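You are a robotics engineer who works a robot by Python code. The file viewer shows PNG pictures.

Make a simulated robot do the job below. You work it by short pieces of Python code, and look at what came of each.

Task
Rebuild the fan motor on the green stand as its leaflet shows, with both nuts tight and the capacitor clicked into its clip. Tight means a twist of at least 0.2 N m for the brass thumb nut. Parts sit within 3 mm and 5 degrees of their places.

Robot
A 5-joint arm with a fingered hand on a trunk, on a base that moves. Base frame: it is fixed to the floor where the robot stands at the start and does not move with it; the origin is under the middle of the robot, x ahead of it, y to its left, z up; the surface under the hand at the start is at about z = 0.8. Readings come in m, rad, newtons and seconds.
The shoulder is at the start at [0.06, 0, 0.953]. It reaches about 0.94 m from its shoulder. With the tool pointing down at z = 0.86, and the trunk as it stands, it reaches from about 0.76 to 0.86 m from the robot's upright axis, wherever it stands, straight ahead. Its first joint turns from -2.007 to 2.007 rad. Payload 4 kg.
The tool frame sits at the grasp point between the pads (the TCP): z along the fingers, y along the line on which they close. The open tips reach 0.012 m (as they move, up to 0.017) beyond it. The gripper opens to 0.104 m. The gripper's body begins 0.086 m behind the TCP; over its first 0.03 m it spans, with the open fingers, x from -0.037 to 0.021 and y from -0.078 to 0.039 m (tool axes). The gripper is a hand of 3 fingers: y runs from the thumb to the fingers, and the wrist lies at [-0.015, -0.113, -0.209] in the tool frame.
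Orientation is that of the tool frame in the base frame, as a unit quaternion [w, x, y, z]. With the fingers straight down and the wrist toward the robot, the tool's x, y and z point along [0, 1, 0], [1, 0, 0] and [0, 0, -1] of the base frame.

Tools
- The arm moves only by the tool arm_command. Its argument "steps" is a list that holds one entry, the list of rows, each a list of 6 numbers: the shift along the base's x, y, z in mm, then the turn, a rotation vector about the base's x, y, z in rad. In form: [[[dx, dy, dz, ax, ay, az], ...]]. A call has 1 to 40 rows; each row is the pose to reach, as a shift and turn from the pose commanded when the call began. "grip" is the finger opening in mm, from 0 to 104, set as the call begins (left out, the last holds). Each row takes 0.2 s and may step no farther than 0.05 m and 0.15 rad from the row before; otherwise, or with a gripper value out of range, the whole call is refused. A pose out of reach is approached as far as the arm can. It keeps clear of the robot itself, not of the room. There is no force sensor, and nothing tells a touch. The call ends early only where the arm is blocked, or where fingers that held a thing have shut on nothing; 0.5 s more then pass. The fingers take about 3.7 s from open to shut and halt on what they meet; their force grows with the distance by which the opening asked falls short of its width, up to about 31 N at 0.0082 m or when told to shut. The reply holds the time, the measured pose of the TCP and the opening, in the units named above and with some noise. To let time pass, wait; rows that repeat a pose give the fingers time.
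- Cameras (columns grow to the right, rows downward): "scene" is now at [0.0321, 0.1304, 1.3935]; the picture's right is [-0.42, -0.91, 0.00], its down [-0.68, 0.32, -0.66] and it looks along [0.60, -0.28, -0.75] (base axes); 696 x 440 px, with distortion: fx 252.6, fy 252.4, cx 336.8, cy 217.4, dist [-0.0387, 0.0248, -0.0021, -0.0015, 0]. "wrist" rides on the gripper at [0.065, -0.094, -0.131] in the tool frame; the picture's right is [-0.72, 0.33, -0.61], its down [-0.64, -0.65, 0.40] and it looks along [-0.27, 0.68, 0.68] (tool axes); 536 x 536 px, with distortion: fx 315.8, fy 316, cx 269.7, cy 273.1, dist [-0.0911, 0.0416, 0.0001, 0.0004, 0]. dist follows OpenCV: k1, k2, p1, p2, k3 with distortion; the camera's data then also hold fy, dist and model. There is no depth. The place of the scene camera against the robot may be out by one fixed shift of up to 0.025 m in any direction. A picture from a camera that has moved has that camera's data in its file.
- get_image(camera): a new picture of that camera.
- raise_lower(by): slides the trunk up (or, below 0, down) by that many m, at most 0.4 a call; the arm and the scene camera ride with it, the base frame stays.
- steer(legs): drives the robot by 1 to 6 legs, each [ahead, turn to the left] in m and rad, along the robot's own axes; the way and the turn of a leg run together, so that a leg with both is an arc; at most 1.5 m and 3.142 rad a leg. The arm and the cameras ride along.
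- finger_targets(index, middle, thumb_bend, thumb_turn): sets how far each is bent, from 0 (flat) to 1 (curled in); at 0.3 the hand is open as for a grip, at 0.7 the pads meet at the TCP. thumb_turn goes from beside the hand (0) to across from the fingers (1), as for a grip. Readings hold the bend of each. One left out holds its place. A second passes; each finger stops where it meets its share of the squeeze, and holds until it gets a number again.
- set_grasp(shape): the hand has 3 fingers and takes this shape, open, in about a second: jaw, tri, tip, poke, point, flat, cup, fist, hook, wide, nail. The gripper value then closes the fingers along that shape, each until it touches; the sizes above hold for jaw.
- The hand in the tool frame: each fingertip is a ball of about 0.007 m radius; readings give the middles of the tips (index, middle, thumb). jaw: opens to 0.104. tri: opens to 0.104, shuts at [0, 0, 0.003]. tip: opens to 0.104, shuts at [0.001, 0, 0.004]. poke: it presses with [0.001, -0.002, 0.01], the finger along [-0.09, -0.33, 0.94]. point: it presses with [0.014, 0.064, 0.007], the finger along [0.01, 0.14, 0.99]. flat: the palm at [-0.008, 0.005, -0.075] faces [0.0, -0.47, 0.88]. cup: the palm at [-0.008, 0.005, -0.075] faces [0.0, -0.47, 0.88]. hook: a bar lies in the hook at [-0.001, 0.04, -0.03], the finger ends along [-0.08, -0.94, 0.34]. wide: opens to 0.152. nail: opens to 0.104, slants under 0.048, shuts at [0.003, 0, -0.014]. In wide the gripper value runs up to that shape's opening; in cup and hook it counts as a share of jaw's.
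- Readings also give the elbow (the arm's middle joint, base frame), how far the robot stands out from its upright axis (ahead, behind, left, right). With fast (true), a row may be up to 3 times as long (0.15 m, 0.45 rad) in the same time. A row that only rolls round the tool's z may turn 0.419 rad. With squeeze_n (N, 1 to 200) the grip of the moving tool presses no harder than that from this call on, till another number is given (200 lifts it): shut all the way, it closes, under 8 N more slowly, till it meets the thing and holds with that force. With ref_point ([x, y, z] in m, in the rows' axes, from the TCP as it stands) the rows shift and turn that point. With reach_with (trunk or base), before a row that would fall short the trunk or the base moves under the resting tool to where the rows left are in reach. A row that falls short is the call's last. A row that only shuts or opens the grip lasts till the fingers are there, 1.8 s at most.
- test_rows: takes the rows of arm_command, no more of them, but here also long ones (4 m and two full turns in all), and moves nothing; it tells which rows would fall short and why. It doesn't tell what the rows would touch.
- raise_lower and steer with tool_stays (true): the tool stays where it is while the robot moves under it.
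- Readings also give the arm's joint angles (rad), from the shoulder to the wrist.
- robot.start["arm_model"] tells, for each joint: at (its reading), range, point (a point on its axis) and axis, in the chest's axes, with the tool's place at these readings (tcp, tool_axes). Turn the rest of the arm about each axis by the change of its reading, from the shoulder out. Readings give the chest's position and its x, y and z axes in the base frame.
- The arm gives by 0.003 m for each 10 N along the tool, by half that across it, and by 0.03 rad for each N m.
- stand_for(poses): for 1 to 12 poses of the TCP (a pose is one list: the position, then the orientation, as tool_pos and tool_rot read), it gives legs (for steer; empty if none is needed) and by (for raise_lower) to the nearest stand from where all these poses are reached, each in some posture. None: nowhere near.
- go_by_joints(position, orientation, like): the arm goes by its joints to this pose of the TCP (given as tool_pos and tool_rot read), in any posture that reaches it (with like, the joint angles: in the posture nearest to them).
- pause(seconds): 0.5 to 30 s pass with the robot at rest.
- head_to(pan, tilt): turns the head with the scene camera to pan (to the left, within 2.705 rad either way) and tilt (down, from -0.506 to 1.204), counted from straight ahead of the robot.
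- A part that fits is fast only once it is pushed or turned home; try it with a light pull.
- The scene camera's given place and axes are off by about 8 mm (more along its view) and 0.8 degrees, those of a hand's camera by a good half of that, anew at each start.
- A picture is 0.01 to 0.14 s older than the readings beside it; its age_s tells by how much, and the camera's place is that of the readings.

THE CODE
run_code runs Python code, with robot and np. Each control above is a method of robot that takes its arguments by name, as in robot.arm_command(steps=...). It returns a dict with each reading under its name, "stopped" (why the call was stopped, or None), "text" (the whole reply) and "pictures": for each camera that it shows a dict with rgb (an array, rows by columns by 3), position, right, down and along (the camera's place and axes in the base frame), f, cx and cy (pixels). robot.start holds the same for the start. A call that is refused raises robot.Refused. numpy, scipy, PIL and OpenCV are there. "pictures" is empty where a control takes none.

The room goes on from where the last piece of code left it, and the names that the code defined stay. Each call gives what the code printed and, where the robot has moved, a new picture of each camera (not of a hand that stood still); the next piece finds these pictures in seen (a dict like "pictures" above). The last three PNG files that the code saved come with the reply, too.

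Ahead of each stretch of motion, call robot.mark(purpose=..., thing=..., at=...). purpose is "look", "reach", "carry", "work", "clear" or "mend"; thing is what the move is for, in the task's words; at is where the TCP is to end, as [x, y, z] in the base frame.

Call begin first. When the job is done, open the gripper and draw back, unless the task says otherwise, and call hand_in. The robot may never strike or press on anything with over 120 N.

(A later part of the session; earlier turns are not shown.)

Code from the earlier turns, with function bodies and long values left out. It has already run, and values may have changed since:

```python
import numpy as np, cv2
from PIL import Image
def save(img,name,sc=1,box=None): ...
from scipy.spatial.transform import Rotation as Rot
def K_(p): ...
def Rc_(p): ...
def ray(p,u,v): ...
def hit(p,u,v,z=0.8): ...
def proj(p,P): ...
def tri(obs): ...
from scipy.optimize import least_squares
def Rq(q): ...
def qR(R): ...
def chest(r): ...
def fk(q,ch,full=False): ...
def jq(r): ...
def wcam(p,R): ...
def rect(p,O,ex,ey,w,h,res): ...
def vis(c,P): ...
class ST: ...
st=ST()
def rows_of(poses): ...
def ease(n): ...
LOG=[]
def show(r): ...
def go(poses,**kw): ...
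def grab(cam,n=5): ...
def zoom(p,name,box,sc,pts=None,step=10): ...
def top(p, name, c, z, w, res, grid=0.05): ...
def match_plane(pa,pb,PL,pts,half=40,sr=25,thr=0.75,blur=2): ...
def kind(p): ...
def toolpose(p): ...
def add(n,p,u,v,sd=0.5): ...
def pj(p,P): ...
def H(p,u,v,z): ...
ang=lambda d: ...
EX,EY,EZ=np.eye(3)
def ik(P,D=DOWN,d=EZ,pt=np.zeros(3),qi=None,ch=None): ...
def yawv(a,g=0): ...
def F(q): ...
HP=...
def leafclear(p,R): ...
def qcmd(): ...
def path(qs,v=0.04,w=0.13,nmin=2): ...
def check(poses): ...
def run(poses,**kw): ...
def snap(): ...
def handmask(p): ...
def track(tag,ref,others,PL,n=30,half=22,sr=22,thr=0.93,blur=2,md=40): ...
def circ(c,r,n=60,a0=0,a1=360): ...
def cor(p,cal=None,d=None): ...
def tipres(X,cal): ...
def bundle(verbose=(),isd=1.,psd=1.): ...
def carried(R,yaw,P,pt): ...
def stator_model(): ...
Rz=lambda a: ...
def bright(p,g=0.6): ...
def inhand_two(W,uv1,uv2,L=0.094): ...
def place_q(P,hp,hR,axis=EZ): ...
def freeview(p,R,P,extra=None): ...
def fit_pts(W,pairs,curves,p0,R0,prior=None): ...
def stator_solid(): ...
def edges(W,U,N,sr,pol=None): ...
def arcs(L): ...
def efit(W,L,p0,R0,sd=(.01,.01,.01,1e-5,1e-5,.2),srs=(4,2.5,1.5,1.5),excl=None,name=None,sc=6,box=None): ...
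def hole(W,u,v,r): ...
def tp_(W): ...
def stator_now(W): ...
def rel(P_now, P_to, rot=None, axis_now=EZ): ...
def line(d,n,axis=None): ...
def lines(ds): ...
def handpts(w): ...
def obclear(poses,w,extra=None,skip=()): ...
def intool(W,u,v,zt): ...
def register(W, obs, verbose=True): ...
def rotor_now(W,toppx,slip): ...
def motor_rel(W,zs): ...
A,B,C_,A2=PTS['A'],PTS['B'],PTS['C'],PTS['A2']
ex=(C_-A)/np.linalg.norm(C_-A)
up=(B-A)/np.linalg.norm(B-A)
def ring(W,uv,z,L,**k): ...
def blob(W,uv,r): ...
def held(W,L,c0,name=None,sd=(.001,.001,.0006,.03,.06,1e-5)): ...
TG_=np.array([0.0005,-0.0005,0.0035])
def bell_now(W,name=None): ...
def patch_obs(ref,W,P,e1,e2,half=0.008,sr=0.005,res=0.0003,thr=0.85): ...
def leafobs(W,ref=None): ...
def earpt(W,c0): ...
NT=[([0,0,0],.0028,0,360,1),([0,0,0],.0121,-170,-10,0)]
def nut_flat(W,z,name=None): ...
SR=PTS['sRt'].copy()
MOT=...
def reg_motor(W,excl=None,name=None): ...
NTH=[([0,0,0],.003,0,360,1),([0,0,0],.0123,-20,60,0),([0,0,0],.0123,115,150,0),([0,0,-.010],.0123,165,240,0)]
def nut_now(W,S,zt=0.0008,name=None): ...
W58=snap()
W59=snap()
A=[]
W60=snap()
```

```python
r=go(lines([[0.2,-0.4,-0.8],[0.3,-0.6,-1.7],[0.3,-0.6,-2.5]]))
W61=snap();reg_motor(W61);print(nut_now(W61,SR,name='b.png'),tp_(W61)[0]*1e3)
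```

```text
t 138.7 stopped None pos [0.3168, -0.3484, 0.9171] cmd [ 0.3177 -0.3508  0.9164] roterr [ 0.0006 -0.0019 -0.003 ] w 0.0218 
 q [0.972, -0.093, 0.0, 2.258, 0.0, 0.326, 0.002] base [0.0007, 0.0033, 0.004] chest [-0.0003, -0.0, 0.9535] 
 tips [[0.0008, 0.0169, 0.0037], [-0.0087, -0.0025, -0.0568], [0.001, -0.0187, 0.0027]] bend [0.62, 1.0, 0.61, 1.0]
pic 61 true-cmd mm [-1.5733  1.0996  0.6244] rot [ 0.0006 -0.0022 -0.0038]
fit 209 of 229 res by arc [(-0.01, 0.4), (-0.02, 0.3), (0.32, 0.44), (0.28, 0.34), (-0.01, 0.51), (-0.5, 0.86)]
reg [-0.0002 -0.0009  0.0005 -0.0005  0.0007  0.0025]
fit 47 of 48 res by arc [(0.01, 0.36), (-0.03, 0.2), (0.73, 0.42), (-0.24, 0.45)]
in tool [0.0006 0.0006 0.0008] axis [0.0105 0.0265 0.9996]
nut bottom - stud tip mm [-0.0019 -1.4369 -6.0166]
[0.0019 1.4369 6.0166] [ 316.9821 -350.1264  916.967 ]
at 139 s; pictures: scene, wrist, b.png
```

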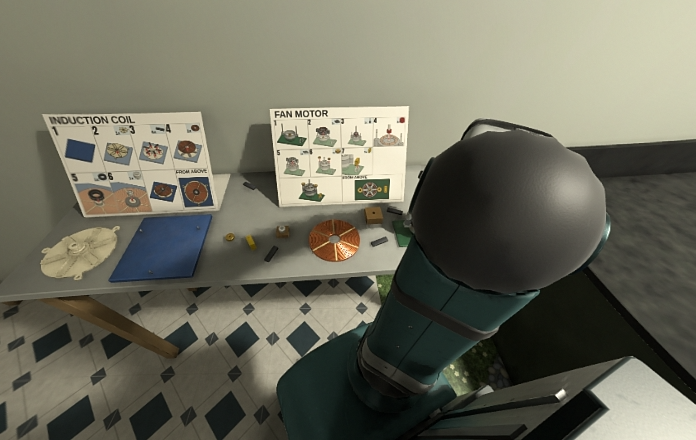

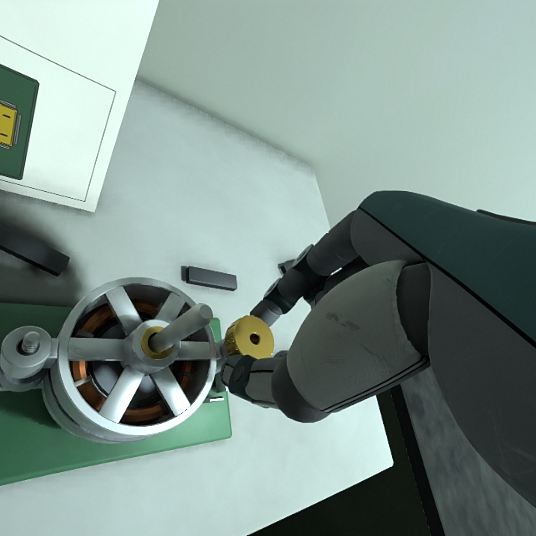

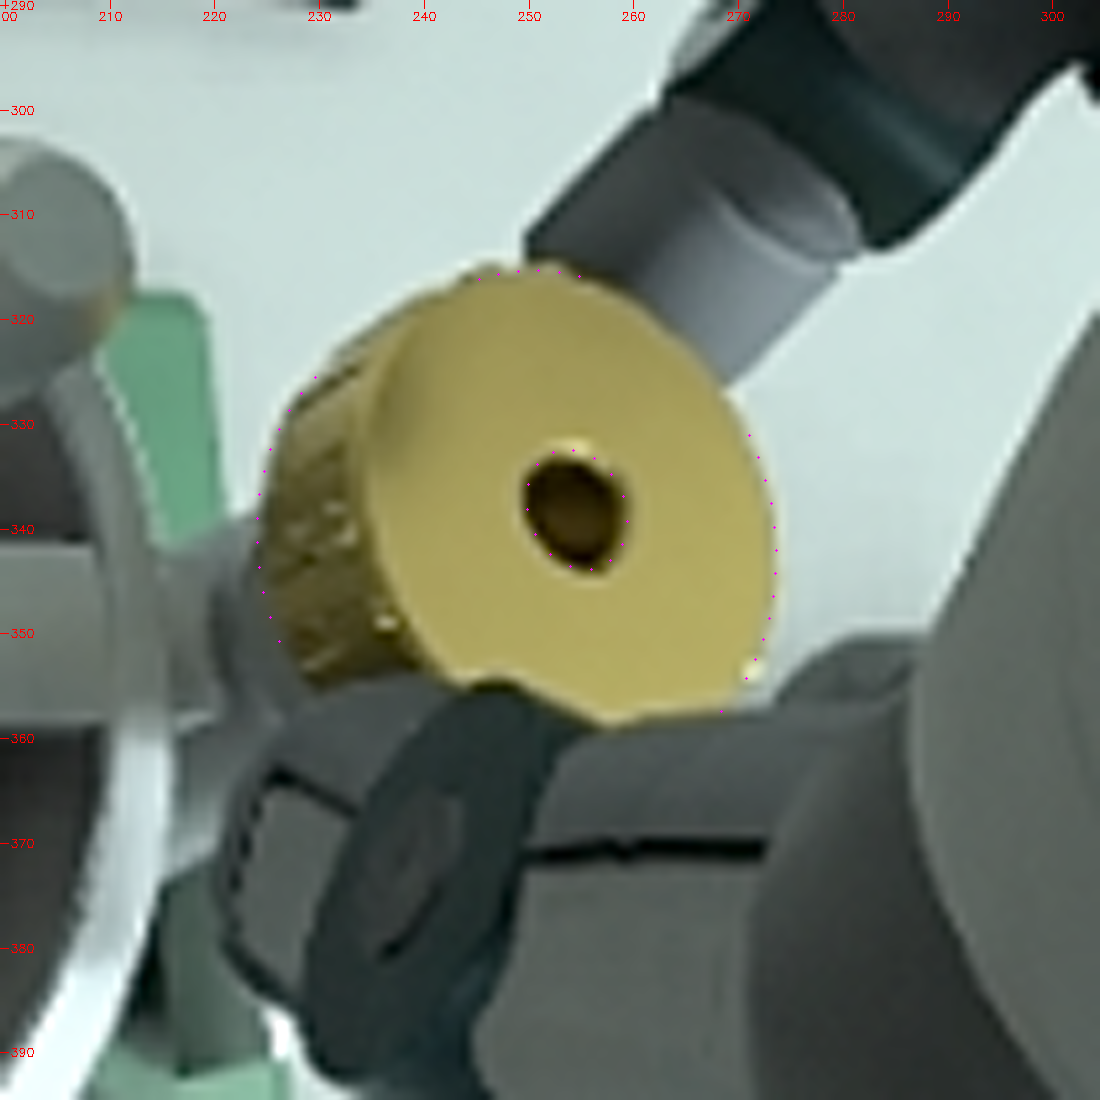

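```python
r=go(lines([[0.1,-0.1,-1.0],[0.1,-0.2,-2.2],[0.1,-0.2,-3.2]]))
W62=snap();reg_motor(W62);print(nut_now(W62,SR,name='b.png'),tp_(W62)[0]*1e3)
```

```text
t 139.6 stopped None pos [0.317, -0.35, 0.914] cmd [ 0.3178 -0.351   0.9132] roterr [ 0.0006 -0.0019 -0.0028] w 0.0221 
 q [0.974, -0.086, 0.0, 2.264, 0.0, 0.316, 0.002] base [0.0007, 0.0033, 0.004] chest [-0.0003, -0.0002, 0.9535] 
 tips [[0.0008, 0.0169, 0.0037], [-0.0087, -0.0025, -0.0568], [0.001, -0.0187, 0.0027]] bend [0.62, 1.0, 0.61, 1.0]
pic 62 true-cmd mm [-0.7257  0.0279  1.2738] rot [-0.0007 -0.0026 -0.0045]
fit 205 of 229 res by arc [(-0.0, 0.43), (-0.01, 0.29), (-0.03, 0.59), (0.27, 0.46), (-0.0, 0.61), (-0.02, 0.72)]
reg [-0.0007  0.0005  0.0003  0.0005 -0.0007 -0.0004]
fit 48 of 48 res by arc [(0.09, 0.42), (-0.03, 0.38), (0.48, 0.3), (-0.05, 0.19)]
in tool [0.0002 0.0003 0.0008] axis [-0.0181  0.0253  0.9995]
nut bottom - stud tip mm [-0.1219 -1.7699 -9.3391]
[0.1219 1.7699 9.3391] [ 317.083  -350.573   913.6437]
at 140 s; pictures: scene, wrist, b.png
```

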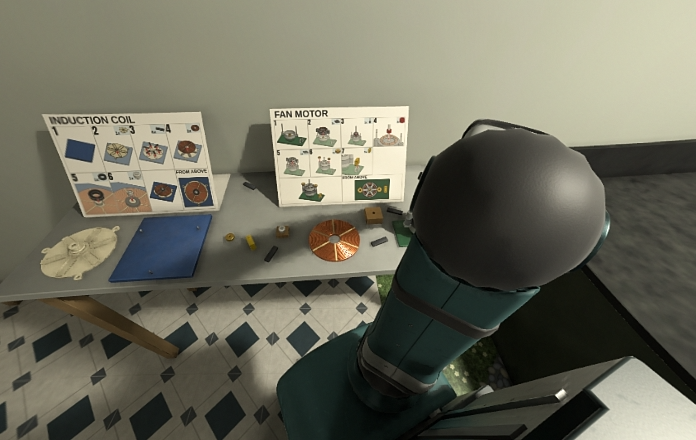

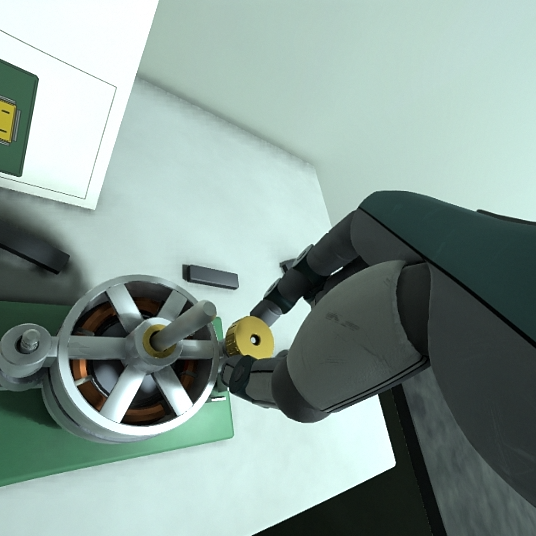

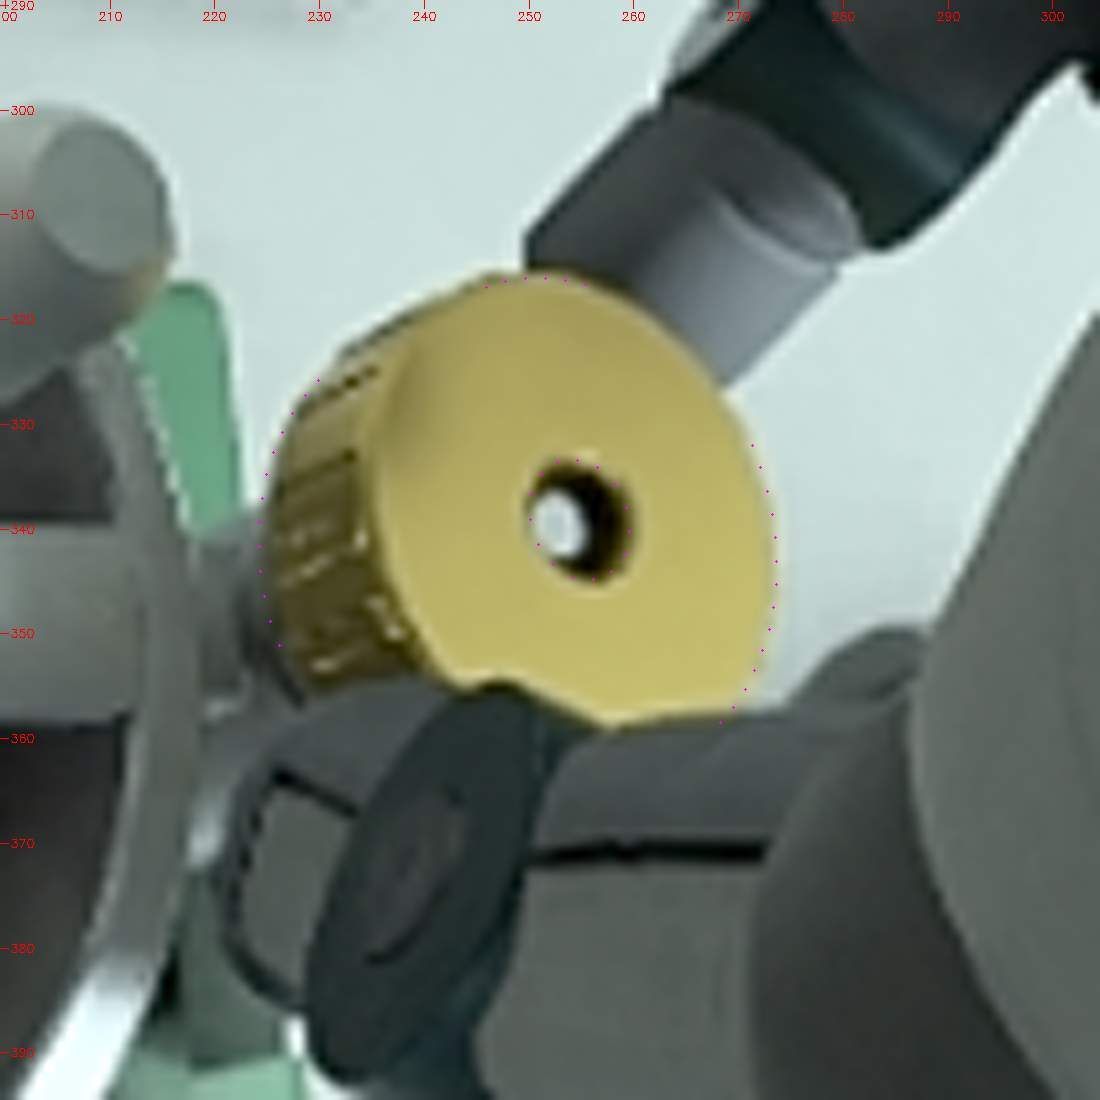

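```python
r=go(lines([[-0.1,-0.1,-0.8],[-0.2,-0.1,-1.6]]))
W63=snap();reg_motor(W63);print(nut_now(W63,SR,name='b.png'),tp_(W63)[0]*1e3)
```

```text
t 140.0 stopped None pos [0.3163, -0.3512, 0.9131] cmd [ 0.3176 -0.3511  0.9116] roterr [ 0.0006 -0.0019 -0.0026] w 0.0221 
 q [0.974, -0.084, 0.0, 2.265, 0.0, 0.312, 0.002] base [0.0007, 0.0033, 0.004] chest [-0.0004, 0.0001, 0.9536] 
 tips [[0.0003, 0.0169, 0.0042], [-0.0087, -0.0025, -0.0568], [0.001, -0.0187, 0.0027]] bend [0.62, 1.0, 0.61, 1.0]
pic 63 true-cmd mm [-0.7852 -0.2441  0.9361] rot [-0.0013 -0.0022 -0.0035]
fit 206 of 229 res by arc [(-0.02, 0.36), (-0.0, 0.28), (0.0, 0.52), (0.64, 0.45), (-0.01, 0.58), (0.01, 0.88)]
reg [-0.0004 -0.0003 -0.0008  0.0006 -0.0005 -0.0001]
fit 47 of 48 res by arc [(0.18, 0.36), (0.01, 0.25), (0.5, 0.39), (-0.03, 0.32)]
in tool [-0.0002  0.0008  0.0008] axis [-0.0126  0.0262  0.9996]
nut bottom - stud tip mm [ -0.1185  -2.3863 -10.0281]
[ 0.1185  2.3863 10.0281] [ 317.2011 -350.5475  912.9551]
at 140 s; pictures: scene, wrist, b.png
```

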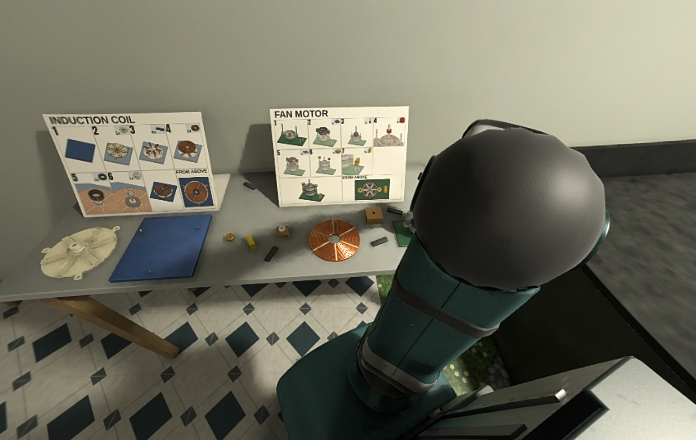

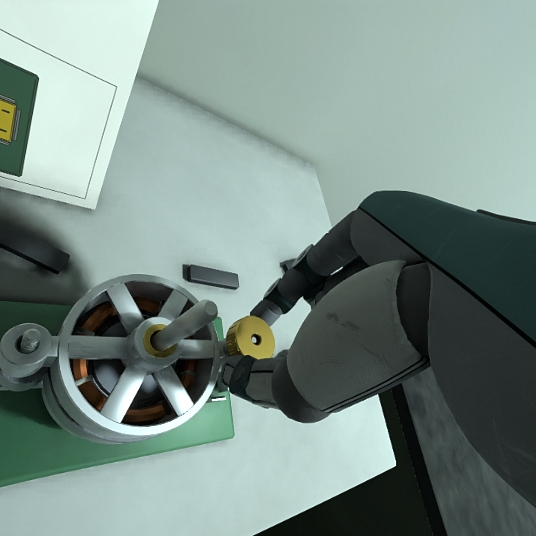

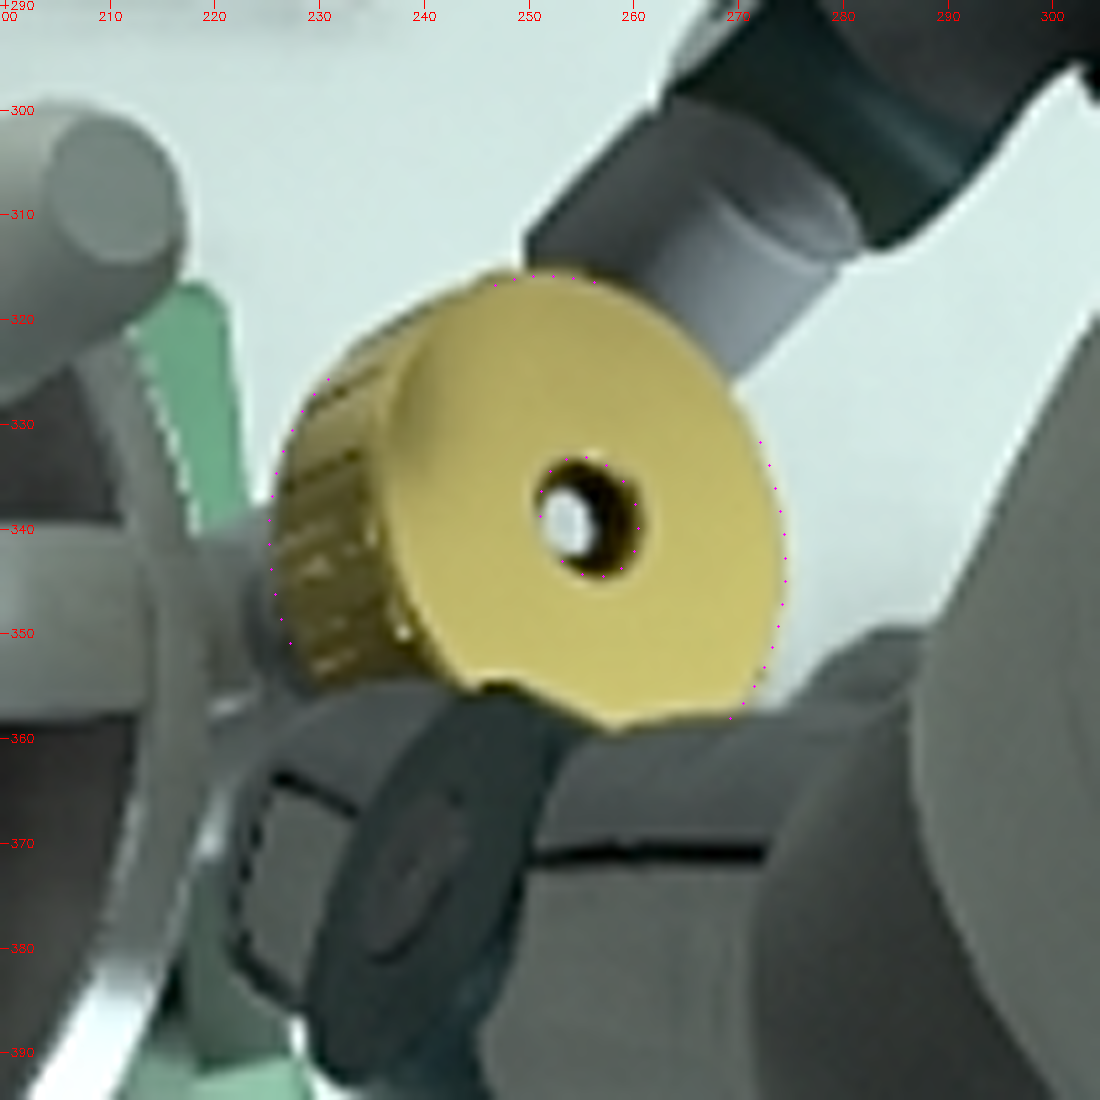

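```python
NC=st.p+st.R@TG_;psi0=ang(st.R[:,1]);print(NC,psi0)
def twpose(P,psi,pt=None,qi=None):
    pt=TG_ if pt is None else pt
    return ik(P,yawv(psi),EY,pt,qi=qi)
def twist(Pa,Pb,a,b,w=0.135,pt=None,lift=0):
    # poses from psi a to b, evenly spaced in rotation
    q=qcmd();G=[];ss=np.linspace(0,1,41)
    for s in ss:
        q=twpose(Pa+(Pb-Pa)*s,a+(b-a)*s,pt,q);G.append(q)
    L=np.r_[0,np.cumsum([Rot.from_matrix(F(x)[1]@F(y)[1].T).magnitude() for x,y in zip(G,G[1:])])]
    n=int(np.ceil(L[-1]/w+1));vel=np.ones(n);vel[0]=vel[-1]=.5;c=np.cumsum(vel)/vel.sum();out=[]
    for x in c:
        s=np.interp(x*L[-1],L,ss);out.append(F(twpose(Pa+(Pb-Pa)*s+EZ*lift*np.sin(np.pi*s),a+(b-a)*s,pt,G[int(round(s*40))])))
    return out
for dl in(-40,-35,-30,30,35,40):
    q=twpose(NC,psi0+dl,qi=qcmd());print(dl,q,np.degrees(np.arccos(-F(q)[1][2,2])))
ps=twist(NC,NC+[0,0,0.0002],psi0,psi0-32,w=0.1)
obclear(ps,22,skip=('sR','eR'))
robot.mark(purpose='work',thing='brass thumb nut',at=list(map(float,ps[-1][0])))
r=run(ps)
W64=snap();zoom(W64,'b.png',(200,290,305,395),10)
```

```text
[ 0.3177 -0.3504  0.9081] -55.66277707212218
-40 [ 1.0251 -0.1609  2.502  -0.0521  0.8517] 34.50817911288354
-35 [ 1.0208 -0.1491  2.4438  0.0558  0.73  ] 28.310470552926425
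-30 [ 1.0156 -0.1345  2.3968  0.1338  0.616 ] 23.07771191494449
30 [ 0.9166 -0.1125  2.3317  0.182  -0.6011] 22.42121101635619
35 [ 0.9069 -0.1278  2.3678  0.1202 -0.7081] 27.257950111425092
40 [ 0.8971 -0.1448  2.4145  0.0368 -0.8202] 32.8243169904307
obstacle clearance (0.0035, 'motor', 8)
Traceback (most recent call last):
  File "code13", line 27, in run
    assert check(poses);return go(poses,**kw)
           ~~~~~^^^^^^^
  File "code13", line 25, in check
    t=robot.test_rows(steps=[rows_of(poses)])['text'].split('\n')[0];c=min(leafclear(*x) for x in poses);print(len(poses),'rows;',t,'; leaflet clearance',round(c,3),'minz',round(min(p[2] for p,R in poses),4));return t.startswith('every') and c>0.008
                                                                       ~~~^^^^^^^^^^^^^^^^^^^^^^^^^^^^^^
  File "code13", line 25, in <genexpr>
    t=robot.test_rows(steps=[rows_of(poses)])['text'].split('\n')[0];c=min(leafclear(*x) for x in poses);print(len(poses),'rows;',t,'; leaflet clearance',round(c,3),'minz',round(min(p[2] for p,R in poses),4));return t.startswith('every') and c>0.008
                                                                           ~~~~~~~~~^^^^
  File "code13", line 10, in leafclear
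    X=p+R@h-O;a=np.clip(X@ex,*w);b=np.clip(X@up,0,0.305);m=min(m,np.linalg.norm(X-a*ex-b*up)-r)
                                                                                  ~^~~
ValueError: operands could not be broadcast together with shapes (6,) (3,)
at 140 s; pictures: scene, wrist
```

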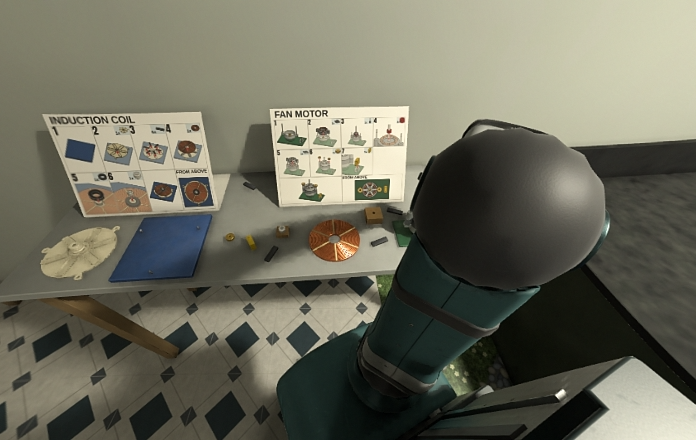

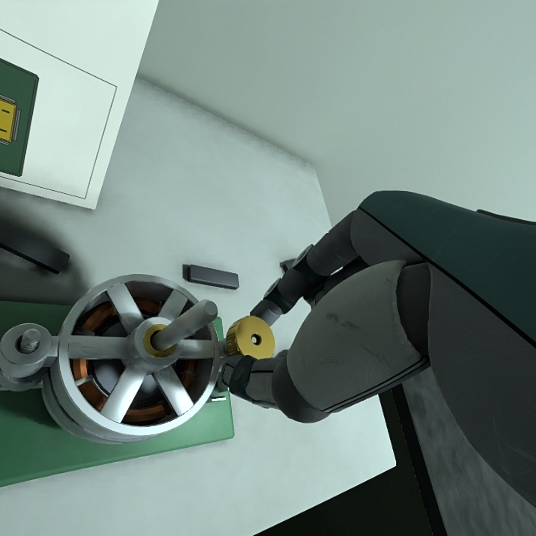

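```python
A=np.array([0.6175,0.053,0.802]);print(A2,ex,up,len(HP))
robot.mark(purpose='work',thing='brass thumb nut',at=list(map(float,ps[-1][0])))
r=run(ps)
W64=snap();zoom(W64,'b.png',(200,290,305,395),10)
```

```text
[0.6845 0.2363 0.8006] [-0.3625 -0.932   0.0002] [ 0.461  -0.1826  0.8684] 10
9 rows; every row is in reach ; leaflet clearance 0.146 minz 0.9113
t 142.3 stopped None pos [0.316, -0.3507, 0.9111] cmd [ 0.3158 -0.351   0.9113] roterr [-0.0009  0.0001 -0.    ] w 0.0221 
 q [1.018, -0.147, 0.0, 2.416, 0.0, 0.108, 0.66] base [0.0007, 0.0033, 0.004] chest [-0.0003, 0.0001, 0.9535] 
 tips [[0.0016, 0.017, 0.0038], [-0.0087, -0.0025, -0.0568], [-0.0001, -0.0177, 0.002]] bend [0.62, 1.0, 0.61, 1.0]
pic 64 true-cmd mm [-0.4326  0.6934  1.0612] rot [-0.0024 -0.0011 -0.0012]
at 142 s; pictures: scene, wrist, b.png
```

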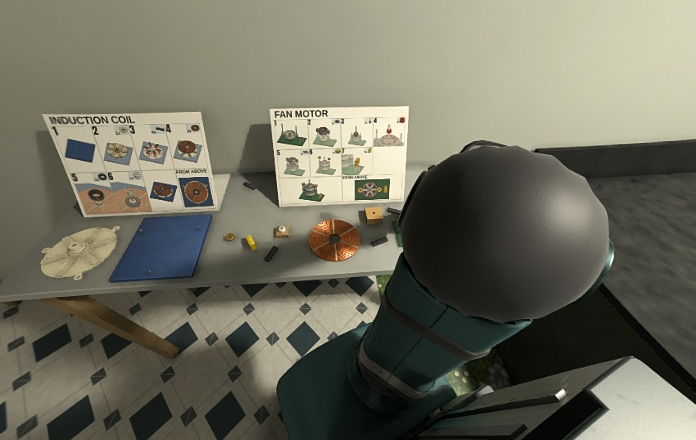

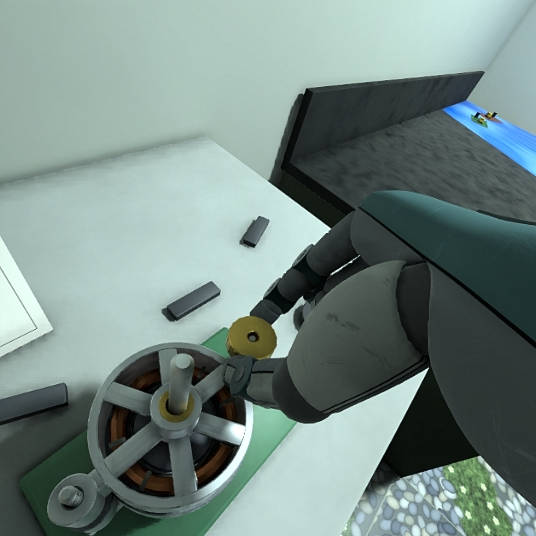

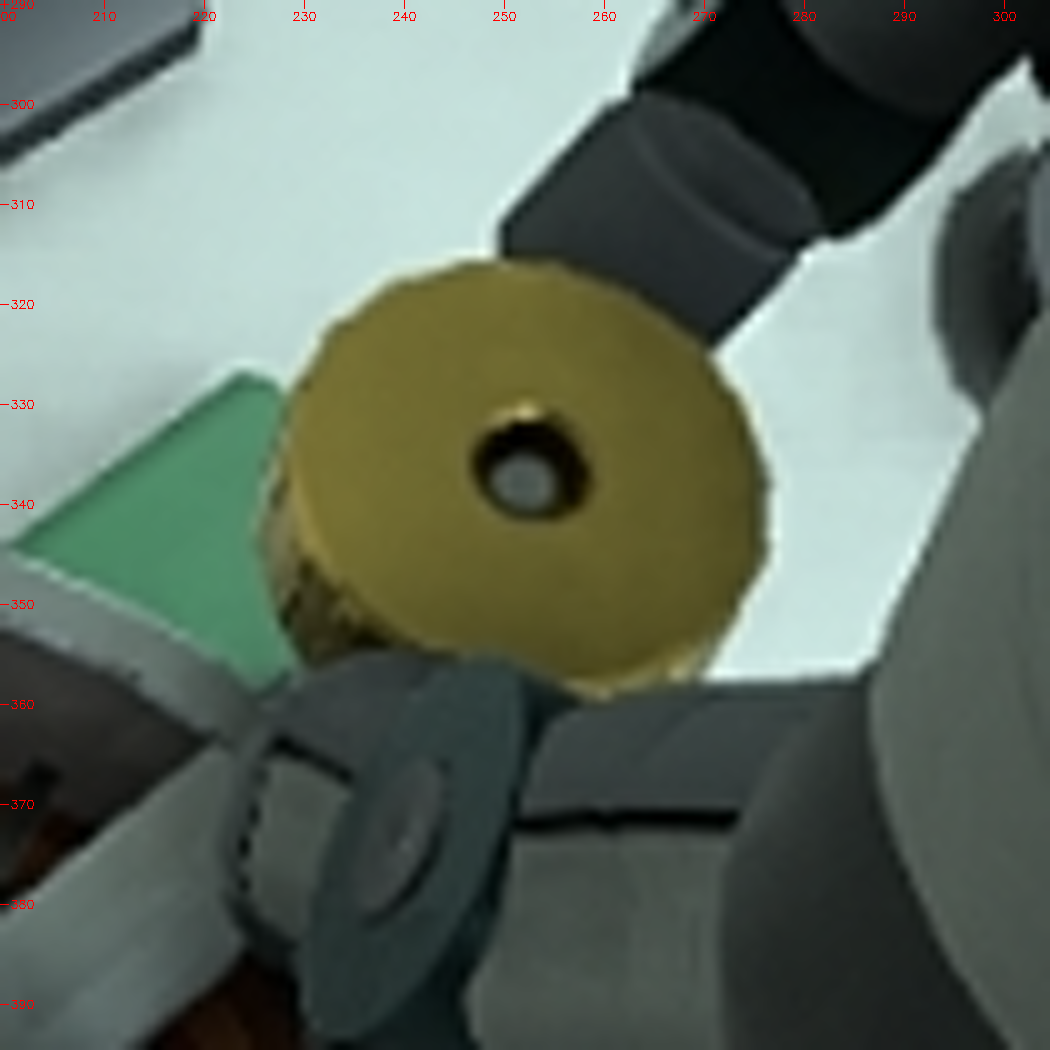

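```python
def hold(): return [(st.p.copy(),st.R.copy())]
def psinow(): return ang(st.R[:,1])
def quiet(poses,**kw):
    r=robot.arm_command(steps=[rows_of(poses)],**kw);st.r=r;st.p,st.R=poses[-1][0].copy(),poses[-1][1].copy();LOG.append(r)
    print('t',r['t'],'d',np.round((np.array(r['tool_pos'])-st.p)*1e3,1),'rot',np.round(Rot.from_matrix(Rq(r['tool_rot'])@st.R.T).as_rotvec()*1e3,1),'w',r['width'],'tips',r['fingertips'][0],r['fingertips'][2],r['bend'])
    if r['stopped'] or 'short' in r['text']: print(r['text']);raise RuntimeError('stopped')
    return r
def stroke(C,p0,a,b,z,press,skip,op=30,sq=6,g=17,w=0.135):
    P0=st.p+st.R@TG_;P1=np.r_[C[:2],z]
    ps=hold()+twist(P0,P1,psinow(),p0+a);assert obclear(ps,op,skip=skip)>0.001
    robot.mark(purpose='work',thing='brass thumb nut',at=list(map(float,ps[-1][0])))
    quiet(ps,grip=op)
    Wa=grab('wrist',2)
    ps=hold()+twist(P1-EZ*press*0.7,P1-EZ*press,p0+a,p0+b,w=w)
    robot.mark(purpose='work',thing='brass thumb nut',at=list(map(float,ps[-1][0])))
    quiet(ps,grip=g,squeeze_n=sq)
    return Wa,grab('wrist',3)
NCR=np.array([0.3177,-0.3504]);psiR=psi0
Wa,W65=stroke(NCR,psiR,33,-32,0.9093,0.001,('sR','eR'))
Image.fromarray(Wa['rgb']).resize((1072,1072),Image.BICUBIC).save('a.png');zoom(Wa,'c.png',(200,290,305,395),10);zoom(W65,'b.png',(200,290,305,395),10)
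```

```text
obstacle clearance (0.0035, 'motor', 0)
t 145.8 d [-0.3 -0.5  1.1] rot [-5.3  1.7  1.4] w 0.0309 tips [-0.0003, 0.0221, 0.0042] [-0.0001, -0.0215, 0.0032] [0.58, 0.93, 0.58, 1.0]
t 149.3 d [-1.1  0.5  0.1] rot [ 3.5 -0.  -1.1] w 0.0215 tips [0.0011, 0.0168, 0.0044] [-0.0001, -0.0177, 0.0026] [0.62, 1.0, 0.62, 1.0]
at 149 s; pictures: scene, wrist, a.png, c.png, b.png
```

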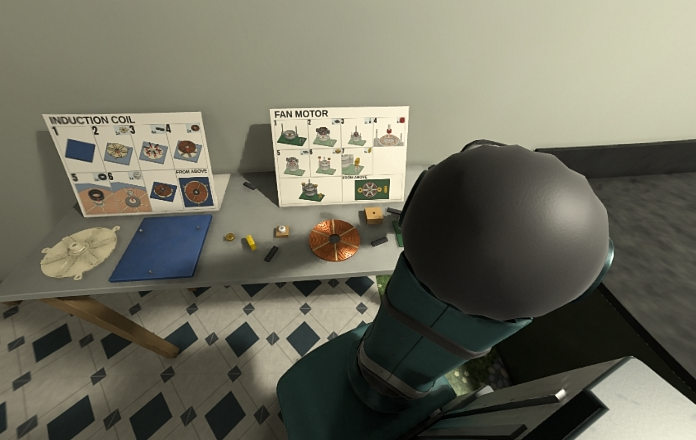

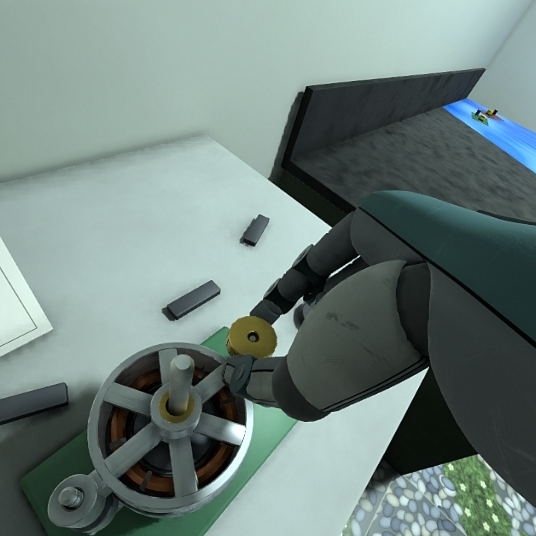

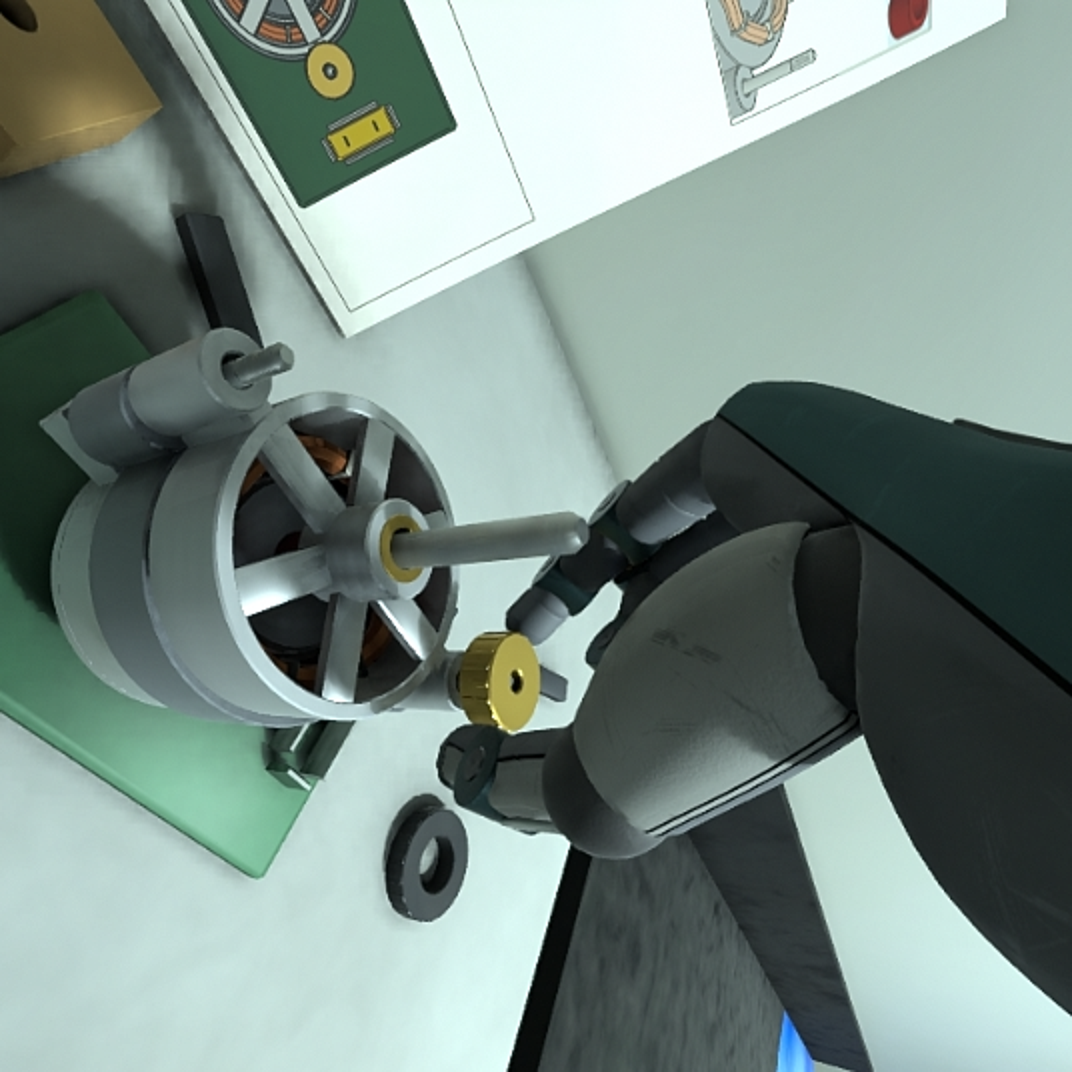

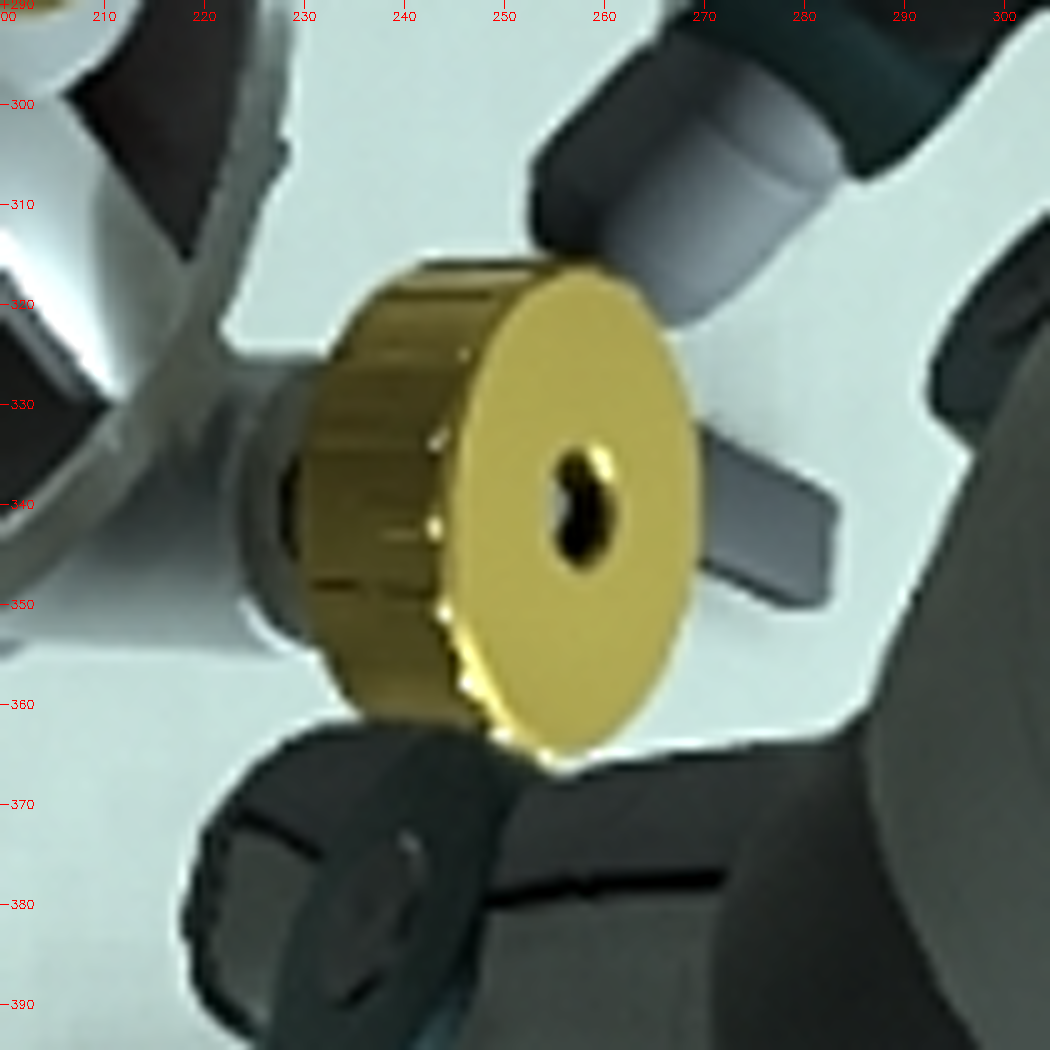

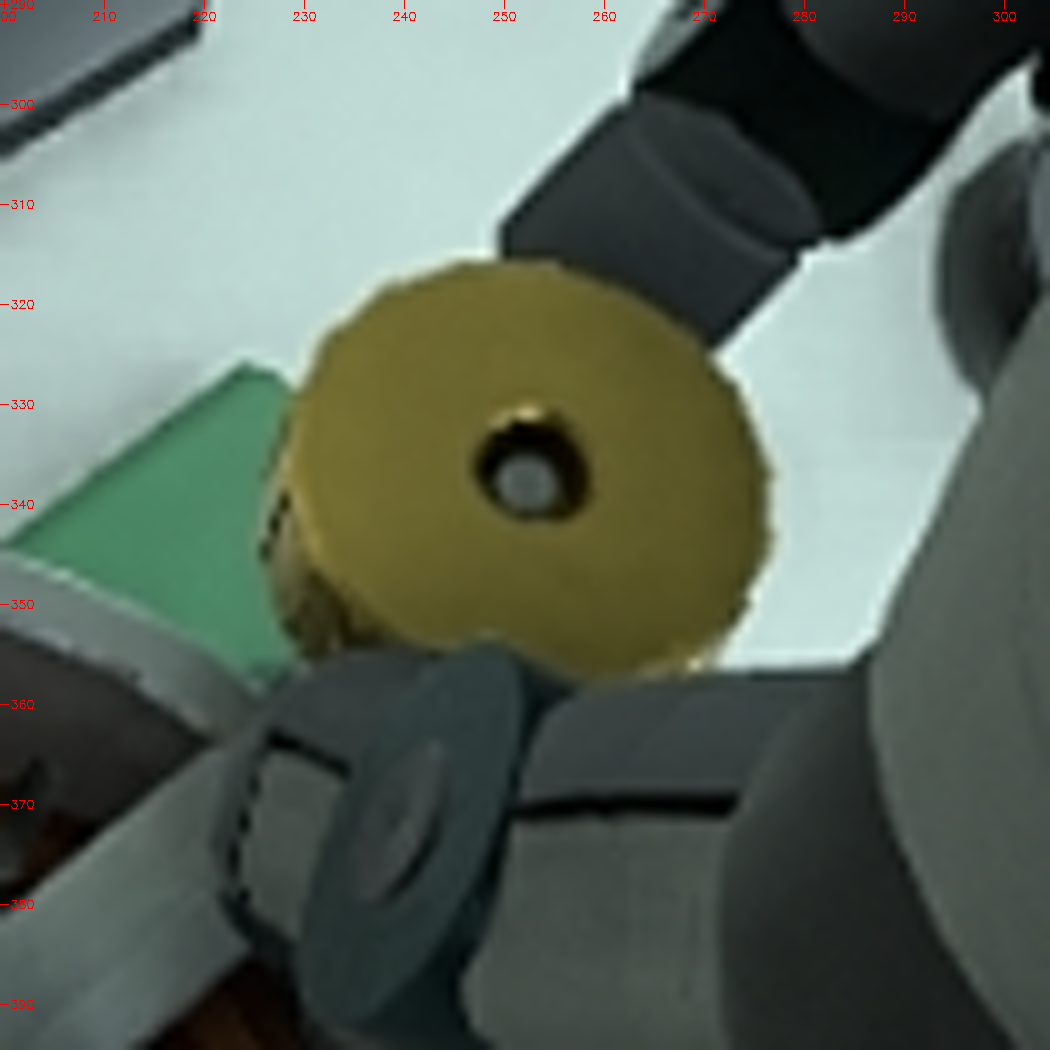

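```python
WAs=[Wa];WBs=[W65]
Wa,Wb=stroke(NCR,psiR,33,-32,0.9093,0.001,('sR','eR'));WAs.append(Wa);WBs.append(Wb)
def shift(Wp,Wq,box,mask=None,init=(0,0)):
    x0,y0,x1,y1=box;a=cv2.GaussianBlur(Wp['rgb'].astype(np.float32),(0,0),0.7);b=cv2.GaussianBlur(Wq['rgb'].astype(np.float32),(0,0),0.7)
    from scipy.ndimage import map_coordinates as mc
    V,U=np.mgrid[y0:y1,x0:x1];t=a[y0:y1,x0:x1]
    def f(x): return (np.stack([mc(b[y0-12:y1+12,x0-12:x1+12,c],[V-y0+12+x[1],U-x0+12+x[0]],order=3) for c in range(3)],-1)*(1+x[2])-t).ravel()
    r=least_squares(f,[init[0],init[1],0],loss='soft_l1',f_scale=5,diff_step=None,x_scale=[1,1,.1]);return r.x[:2]
def adv(Wp,Wq):
    e=shift(Wp,Wq,(205,318,226,362));n=shift(Wp,Wq,(250,326,274,362),init=e);print('ear',e,'nut',n,'advance mm',(n-e)/1.55);return n-e
adv(WAs[0],WAs[1])
zoom(Wa,'c.png',(200,290,305,395),10);zoom(Wb,'b.png',(200,290,305,395),10)
```

```text
obstacle clearance (0.0035, 'motor', 0)
t 153.1 d [-1.6  1.3  1.2] rot [-1.4 -0.7  0.5] w 0.0289 tips [-0.0004, 0.0219, 0.0037] [0.0006, -0.0225, 0.0023] [0.58, 0.93, 0.59, 1.0]
t 156.6 d [-0.9  0.6  0.7] rot [-0.8 -1.9 -0. ] w 0.0209 tips [-0.0001, 0.0176, 0.0039] [-0.0001, -0.0186, 0.0024] [0.62, 1.0, 0.61, 1.0]
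ear [ 0. -0.] nut [ 0. -0.] advance mm [0. 0.]
at 157 s; pictures: scene, wrist, c.png, b.png
```

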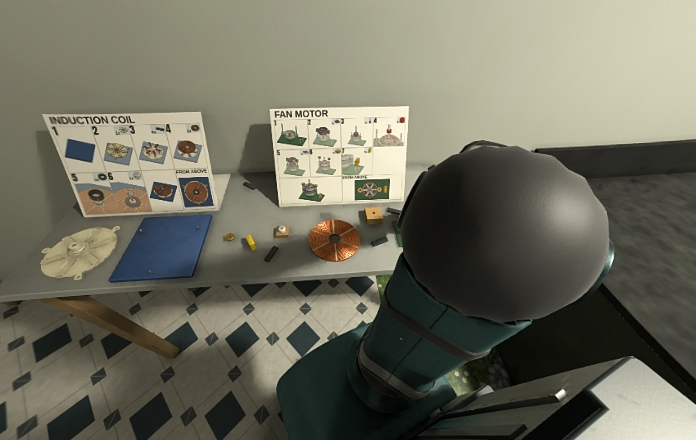

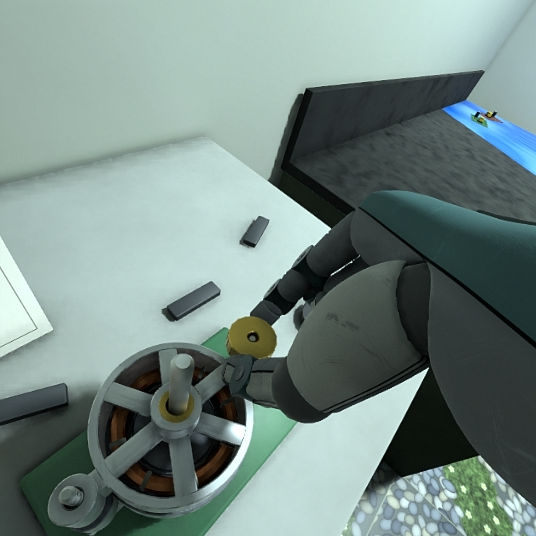

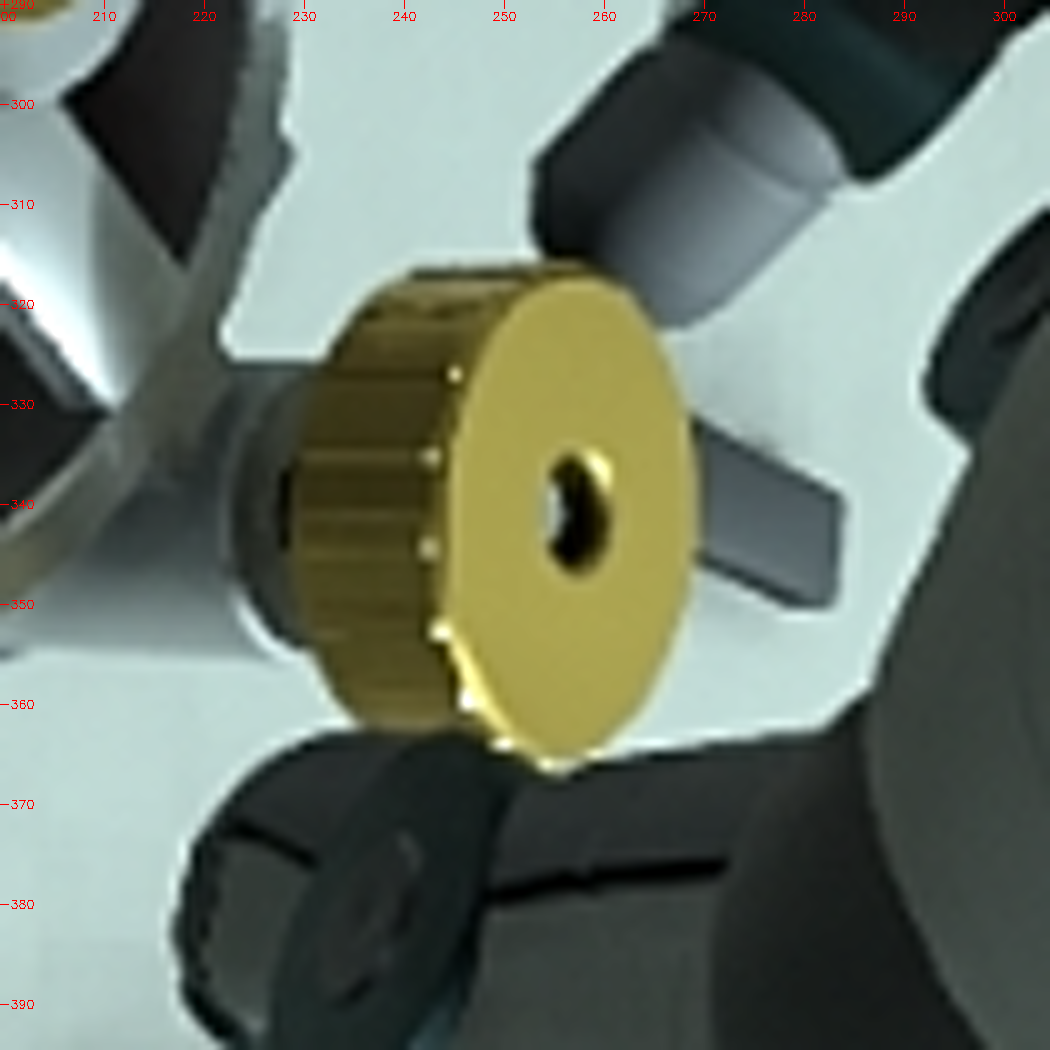

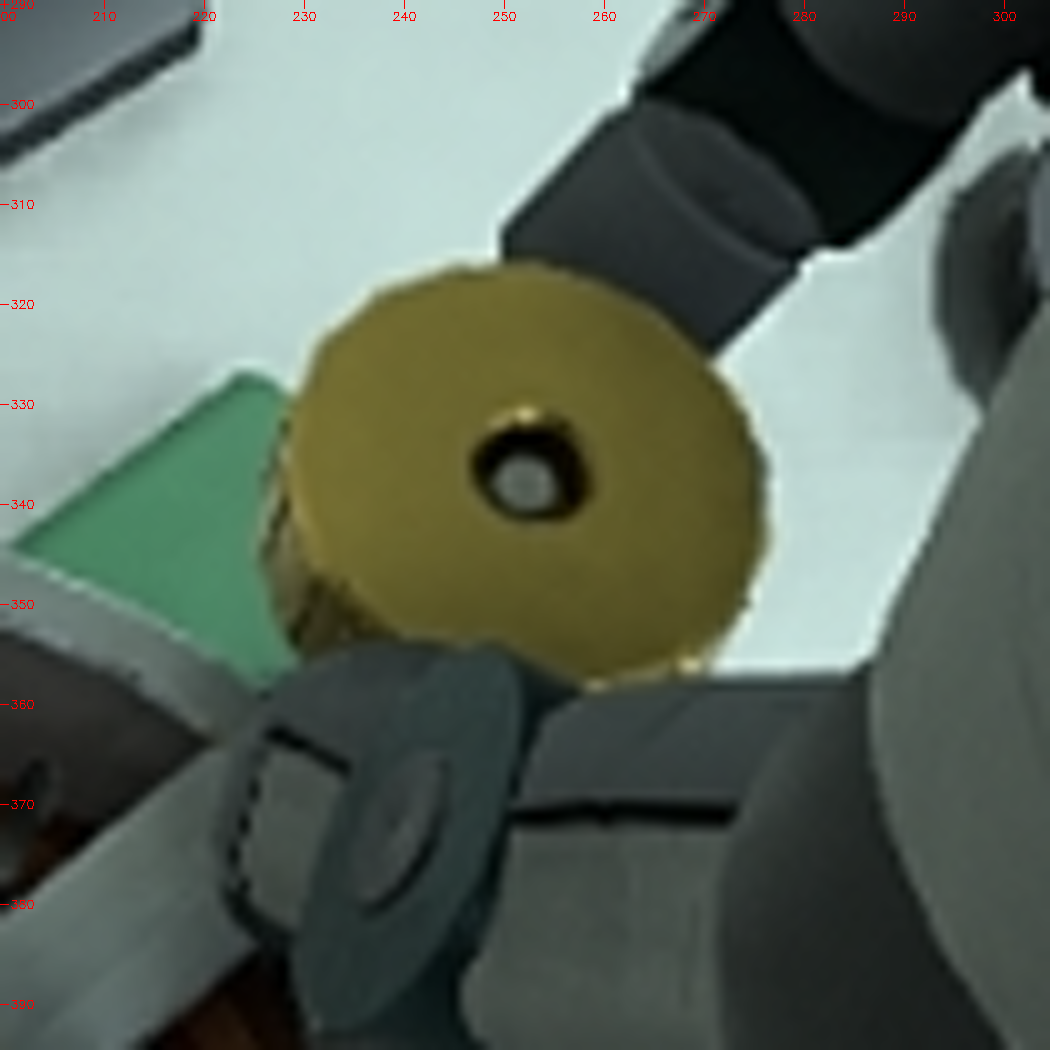

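```python
from scipy.ndimage import map_coordinates as mc_
def shift(Wp,Wq,box,init=(0,0)):
    x0,y0,x1,y1=box;a=cv2.GaussianBlur(Wp['rgb'].astype(float),(0,0),0.7);b=cv2.GaussianBlur(Wq['rgb'].astype(float),(0,0),0.7)
    V,U=np.mgrid[y0:y1,x0:x1];t=a[y0:y1,x0:x1]
    def f(x): return (np.stack([mc_(b[y0-14:y1+14,x0-14:x1+14,c],[V-y0+14+x[1],U-x0+14+x[0]],order=3) for c in range(3)],-1)*(1+x[2])-t).ravel()
    r=least_squares(f,[init[0],init[1],0],loss='soft_l1',f_scale=8,x_scale=[1,1,.1]);return r.x[:2]
def adv(Wp,Wq,bm=(170,300,226,365),bn=(250,328,267,360)):
    e=shift(Wp,Wq,bm);n=shift(Wp,Wq,bn,init=e);print('ear',e,'nut',n,'advance mm',(n-e)/1.55);return n-e
adv(WAs[0],WAs[1])
print(NT,NTH,MOT)
W=WAs[1];c=cor(W);th=np.linspace(0,2*np.pi,40)
circ=lambda C,r,z:np.c_[C[0]+r*np.cos(th),C[1]+r*np.sin(th),np.full(40,z)]
S2_=SR+[0,-0.001,0]
zoom(bright(W,.75),'c.png',(200,290,305,395),10,np.vstack([pj(c,circ(S2_,0.009,0.899)),pj(c,circ(S2_,0.01225,0.9135)),pj(c,circ(S2_,0.01225,0.9035))]))
print(pj(c,S2_),pj(c,S2_+[0,0,.001]),c['position'])
```

```text
ear [-0.3523  0.7116] nut [-0.3784  0.5128] advance mm [-0.0168 -0.1282]
[([0, 0, 0], 0.0028, 0, 360, 1), ([0, 0, 0], 0.0121, -170, -10, 0)] [([0, 0, 0], 0.003, 0, 360, 1), ([0, 0, 0], 0.0123, -20, 60, 0), ([0, 0, 0], 0.0123, 115, 150, 0), ([0, 0, -0.01], 0.0123, 165, 240, 0)] [([0, 0, -0.003], 0.0367, 20, 160, 0), ([0, 0, -0.003], 0.0367, 200, 340, 0), ([np.float64(-0.0467874808447747), 0, 0], 0.0078, 40, 320, 0), ([np.float64(-0.0467874808447747), 0, 0], 0.0033, 90, 270, 1), ([0, 0, 0.0106], 0.0074, 60, 330, 1), ([0, 0, 0.0106], 0.0106, 60, 150, 0)]
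[[253.4413 338.6046]] [[255.0766 338.6278]] [ 0.2799 -0.2154  1.002 ]
at 157 s; pictures: c.png
```

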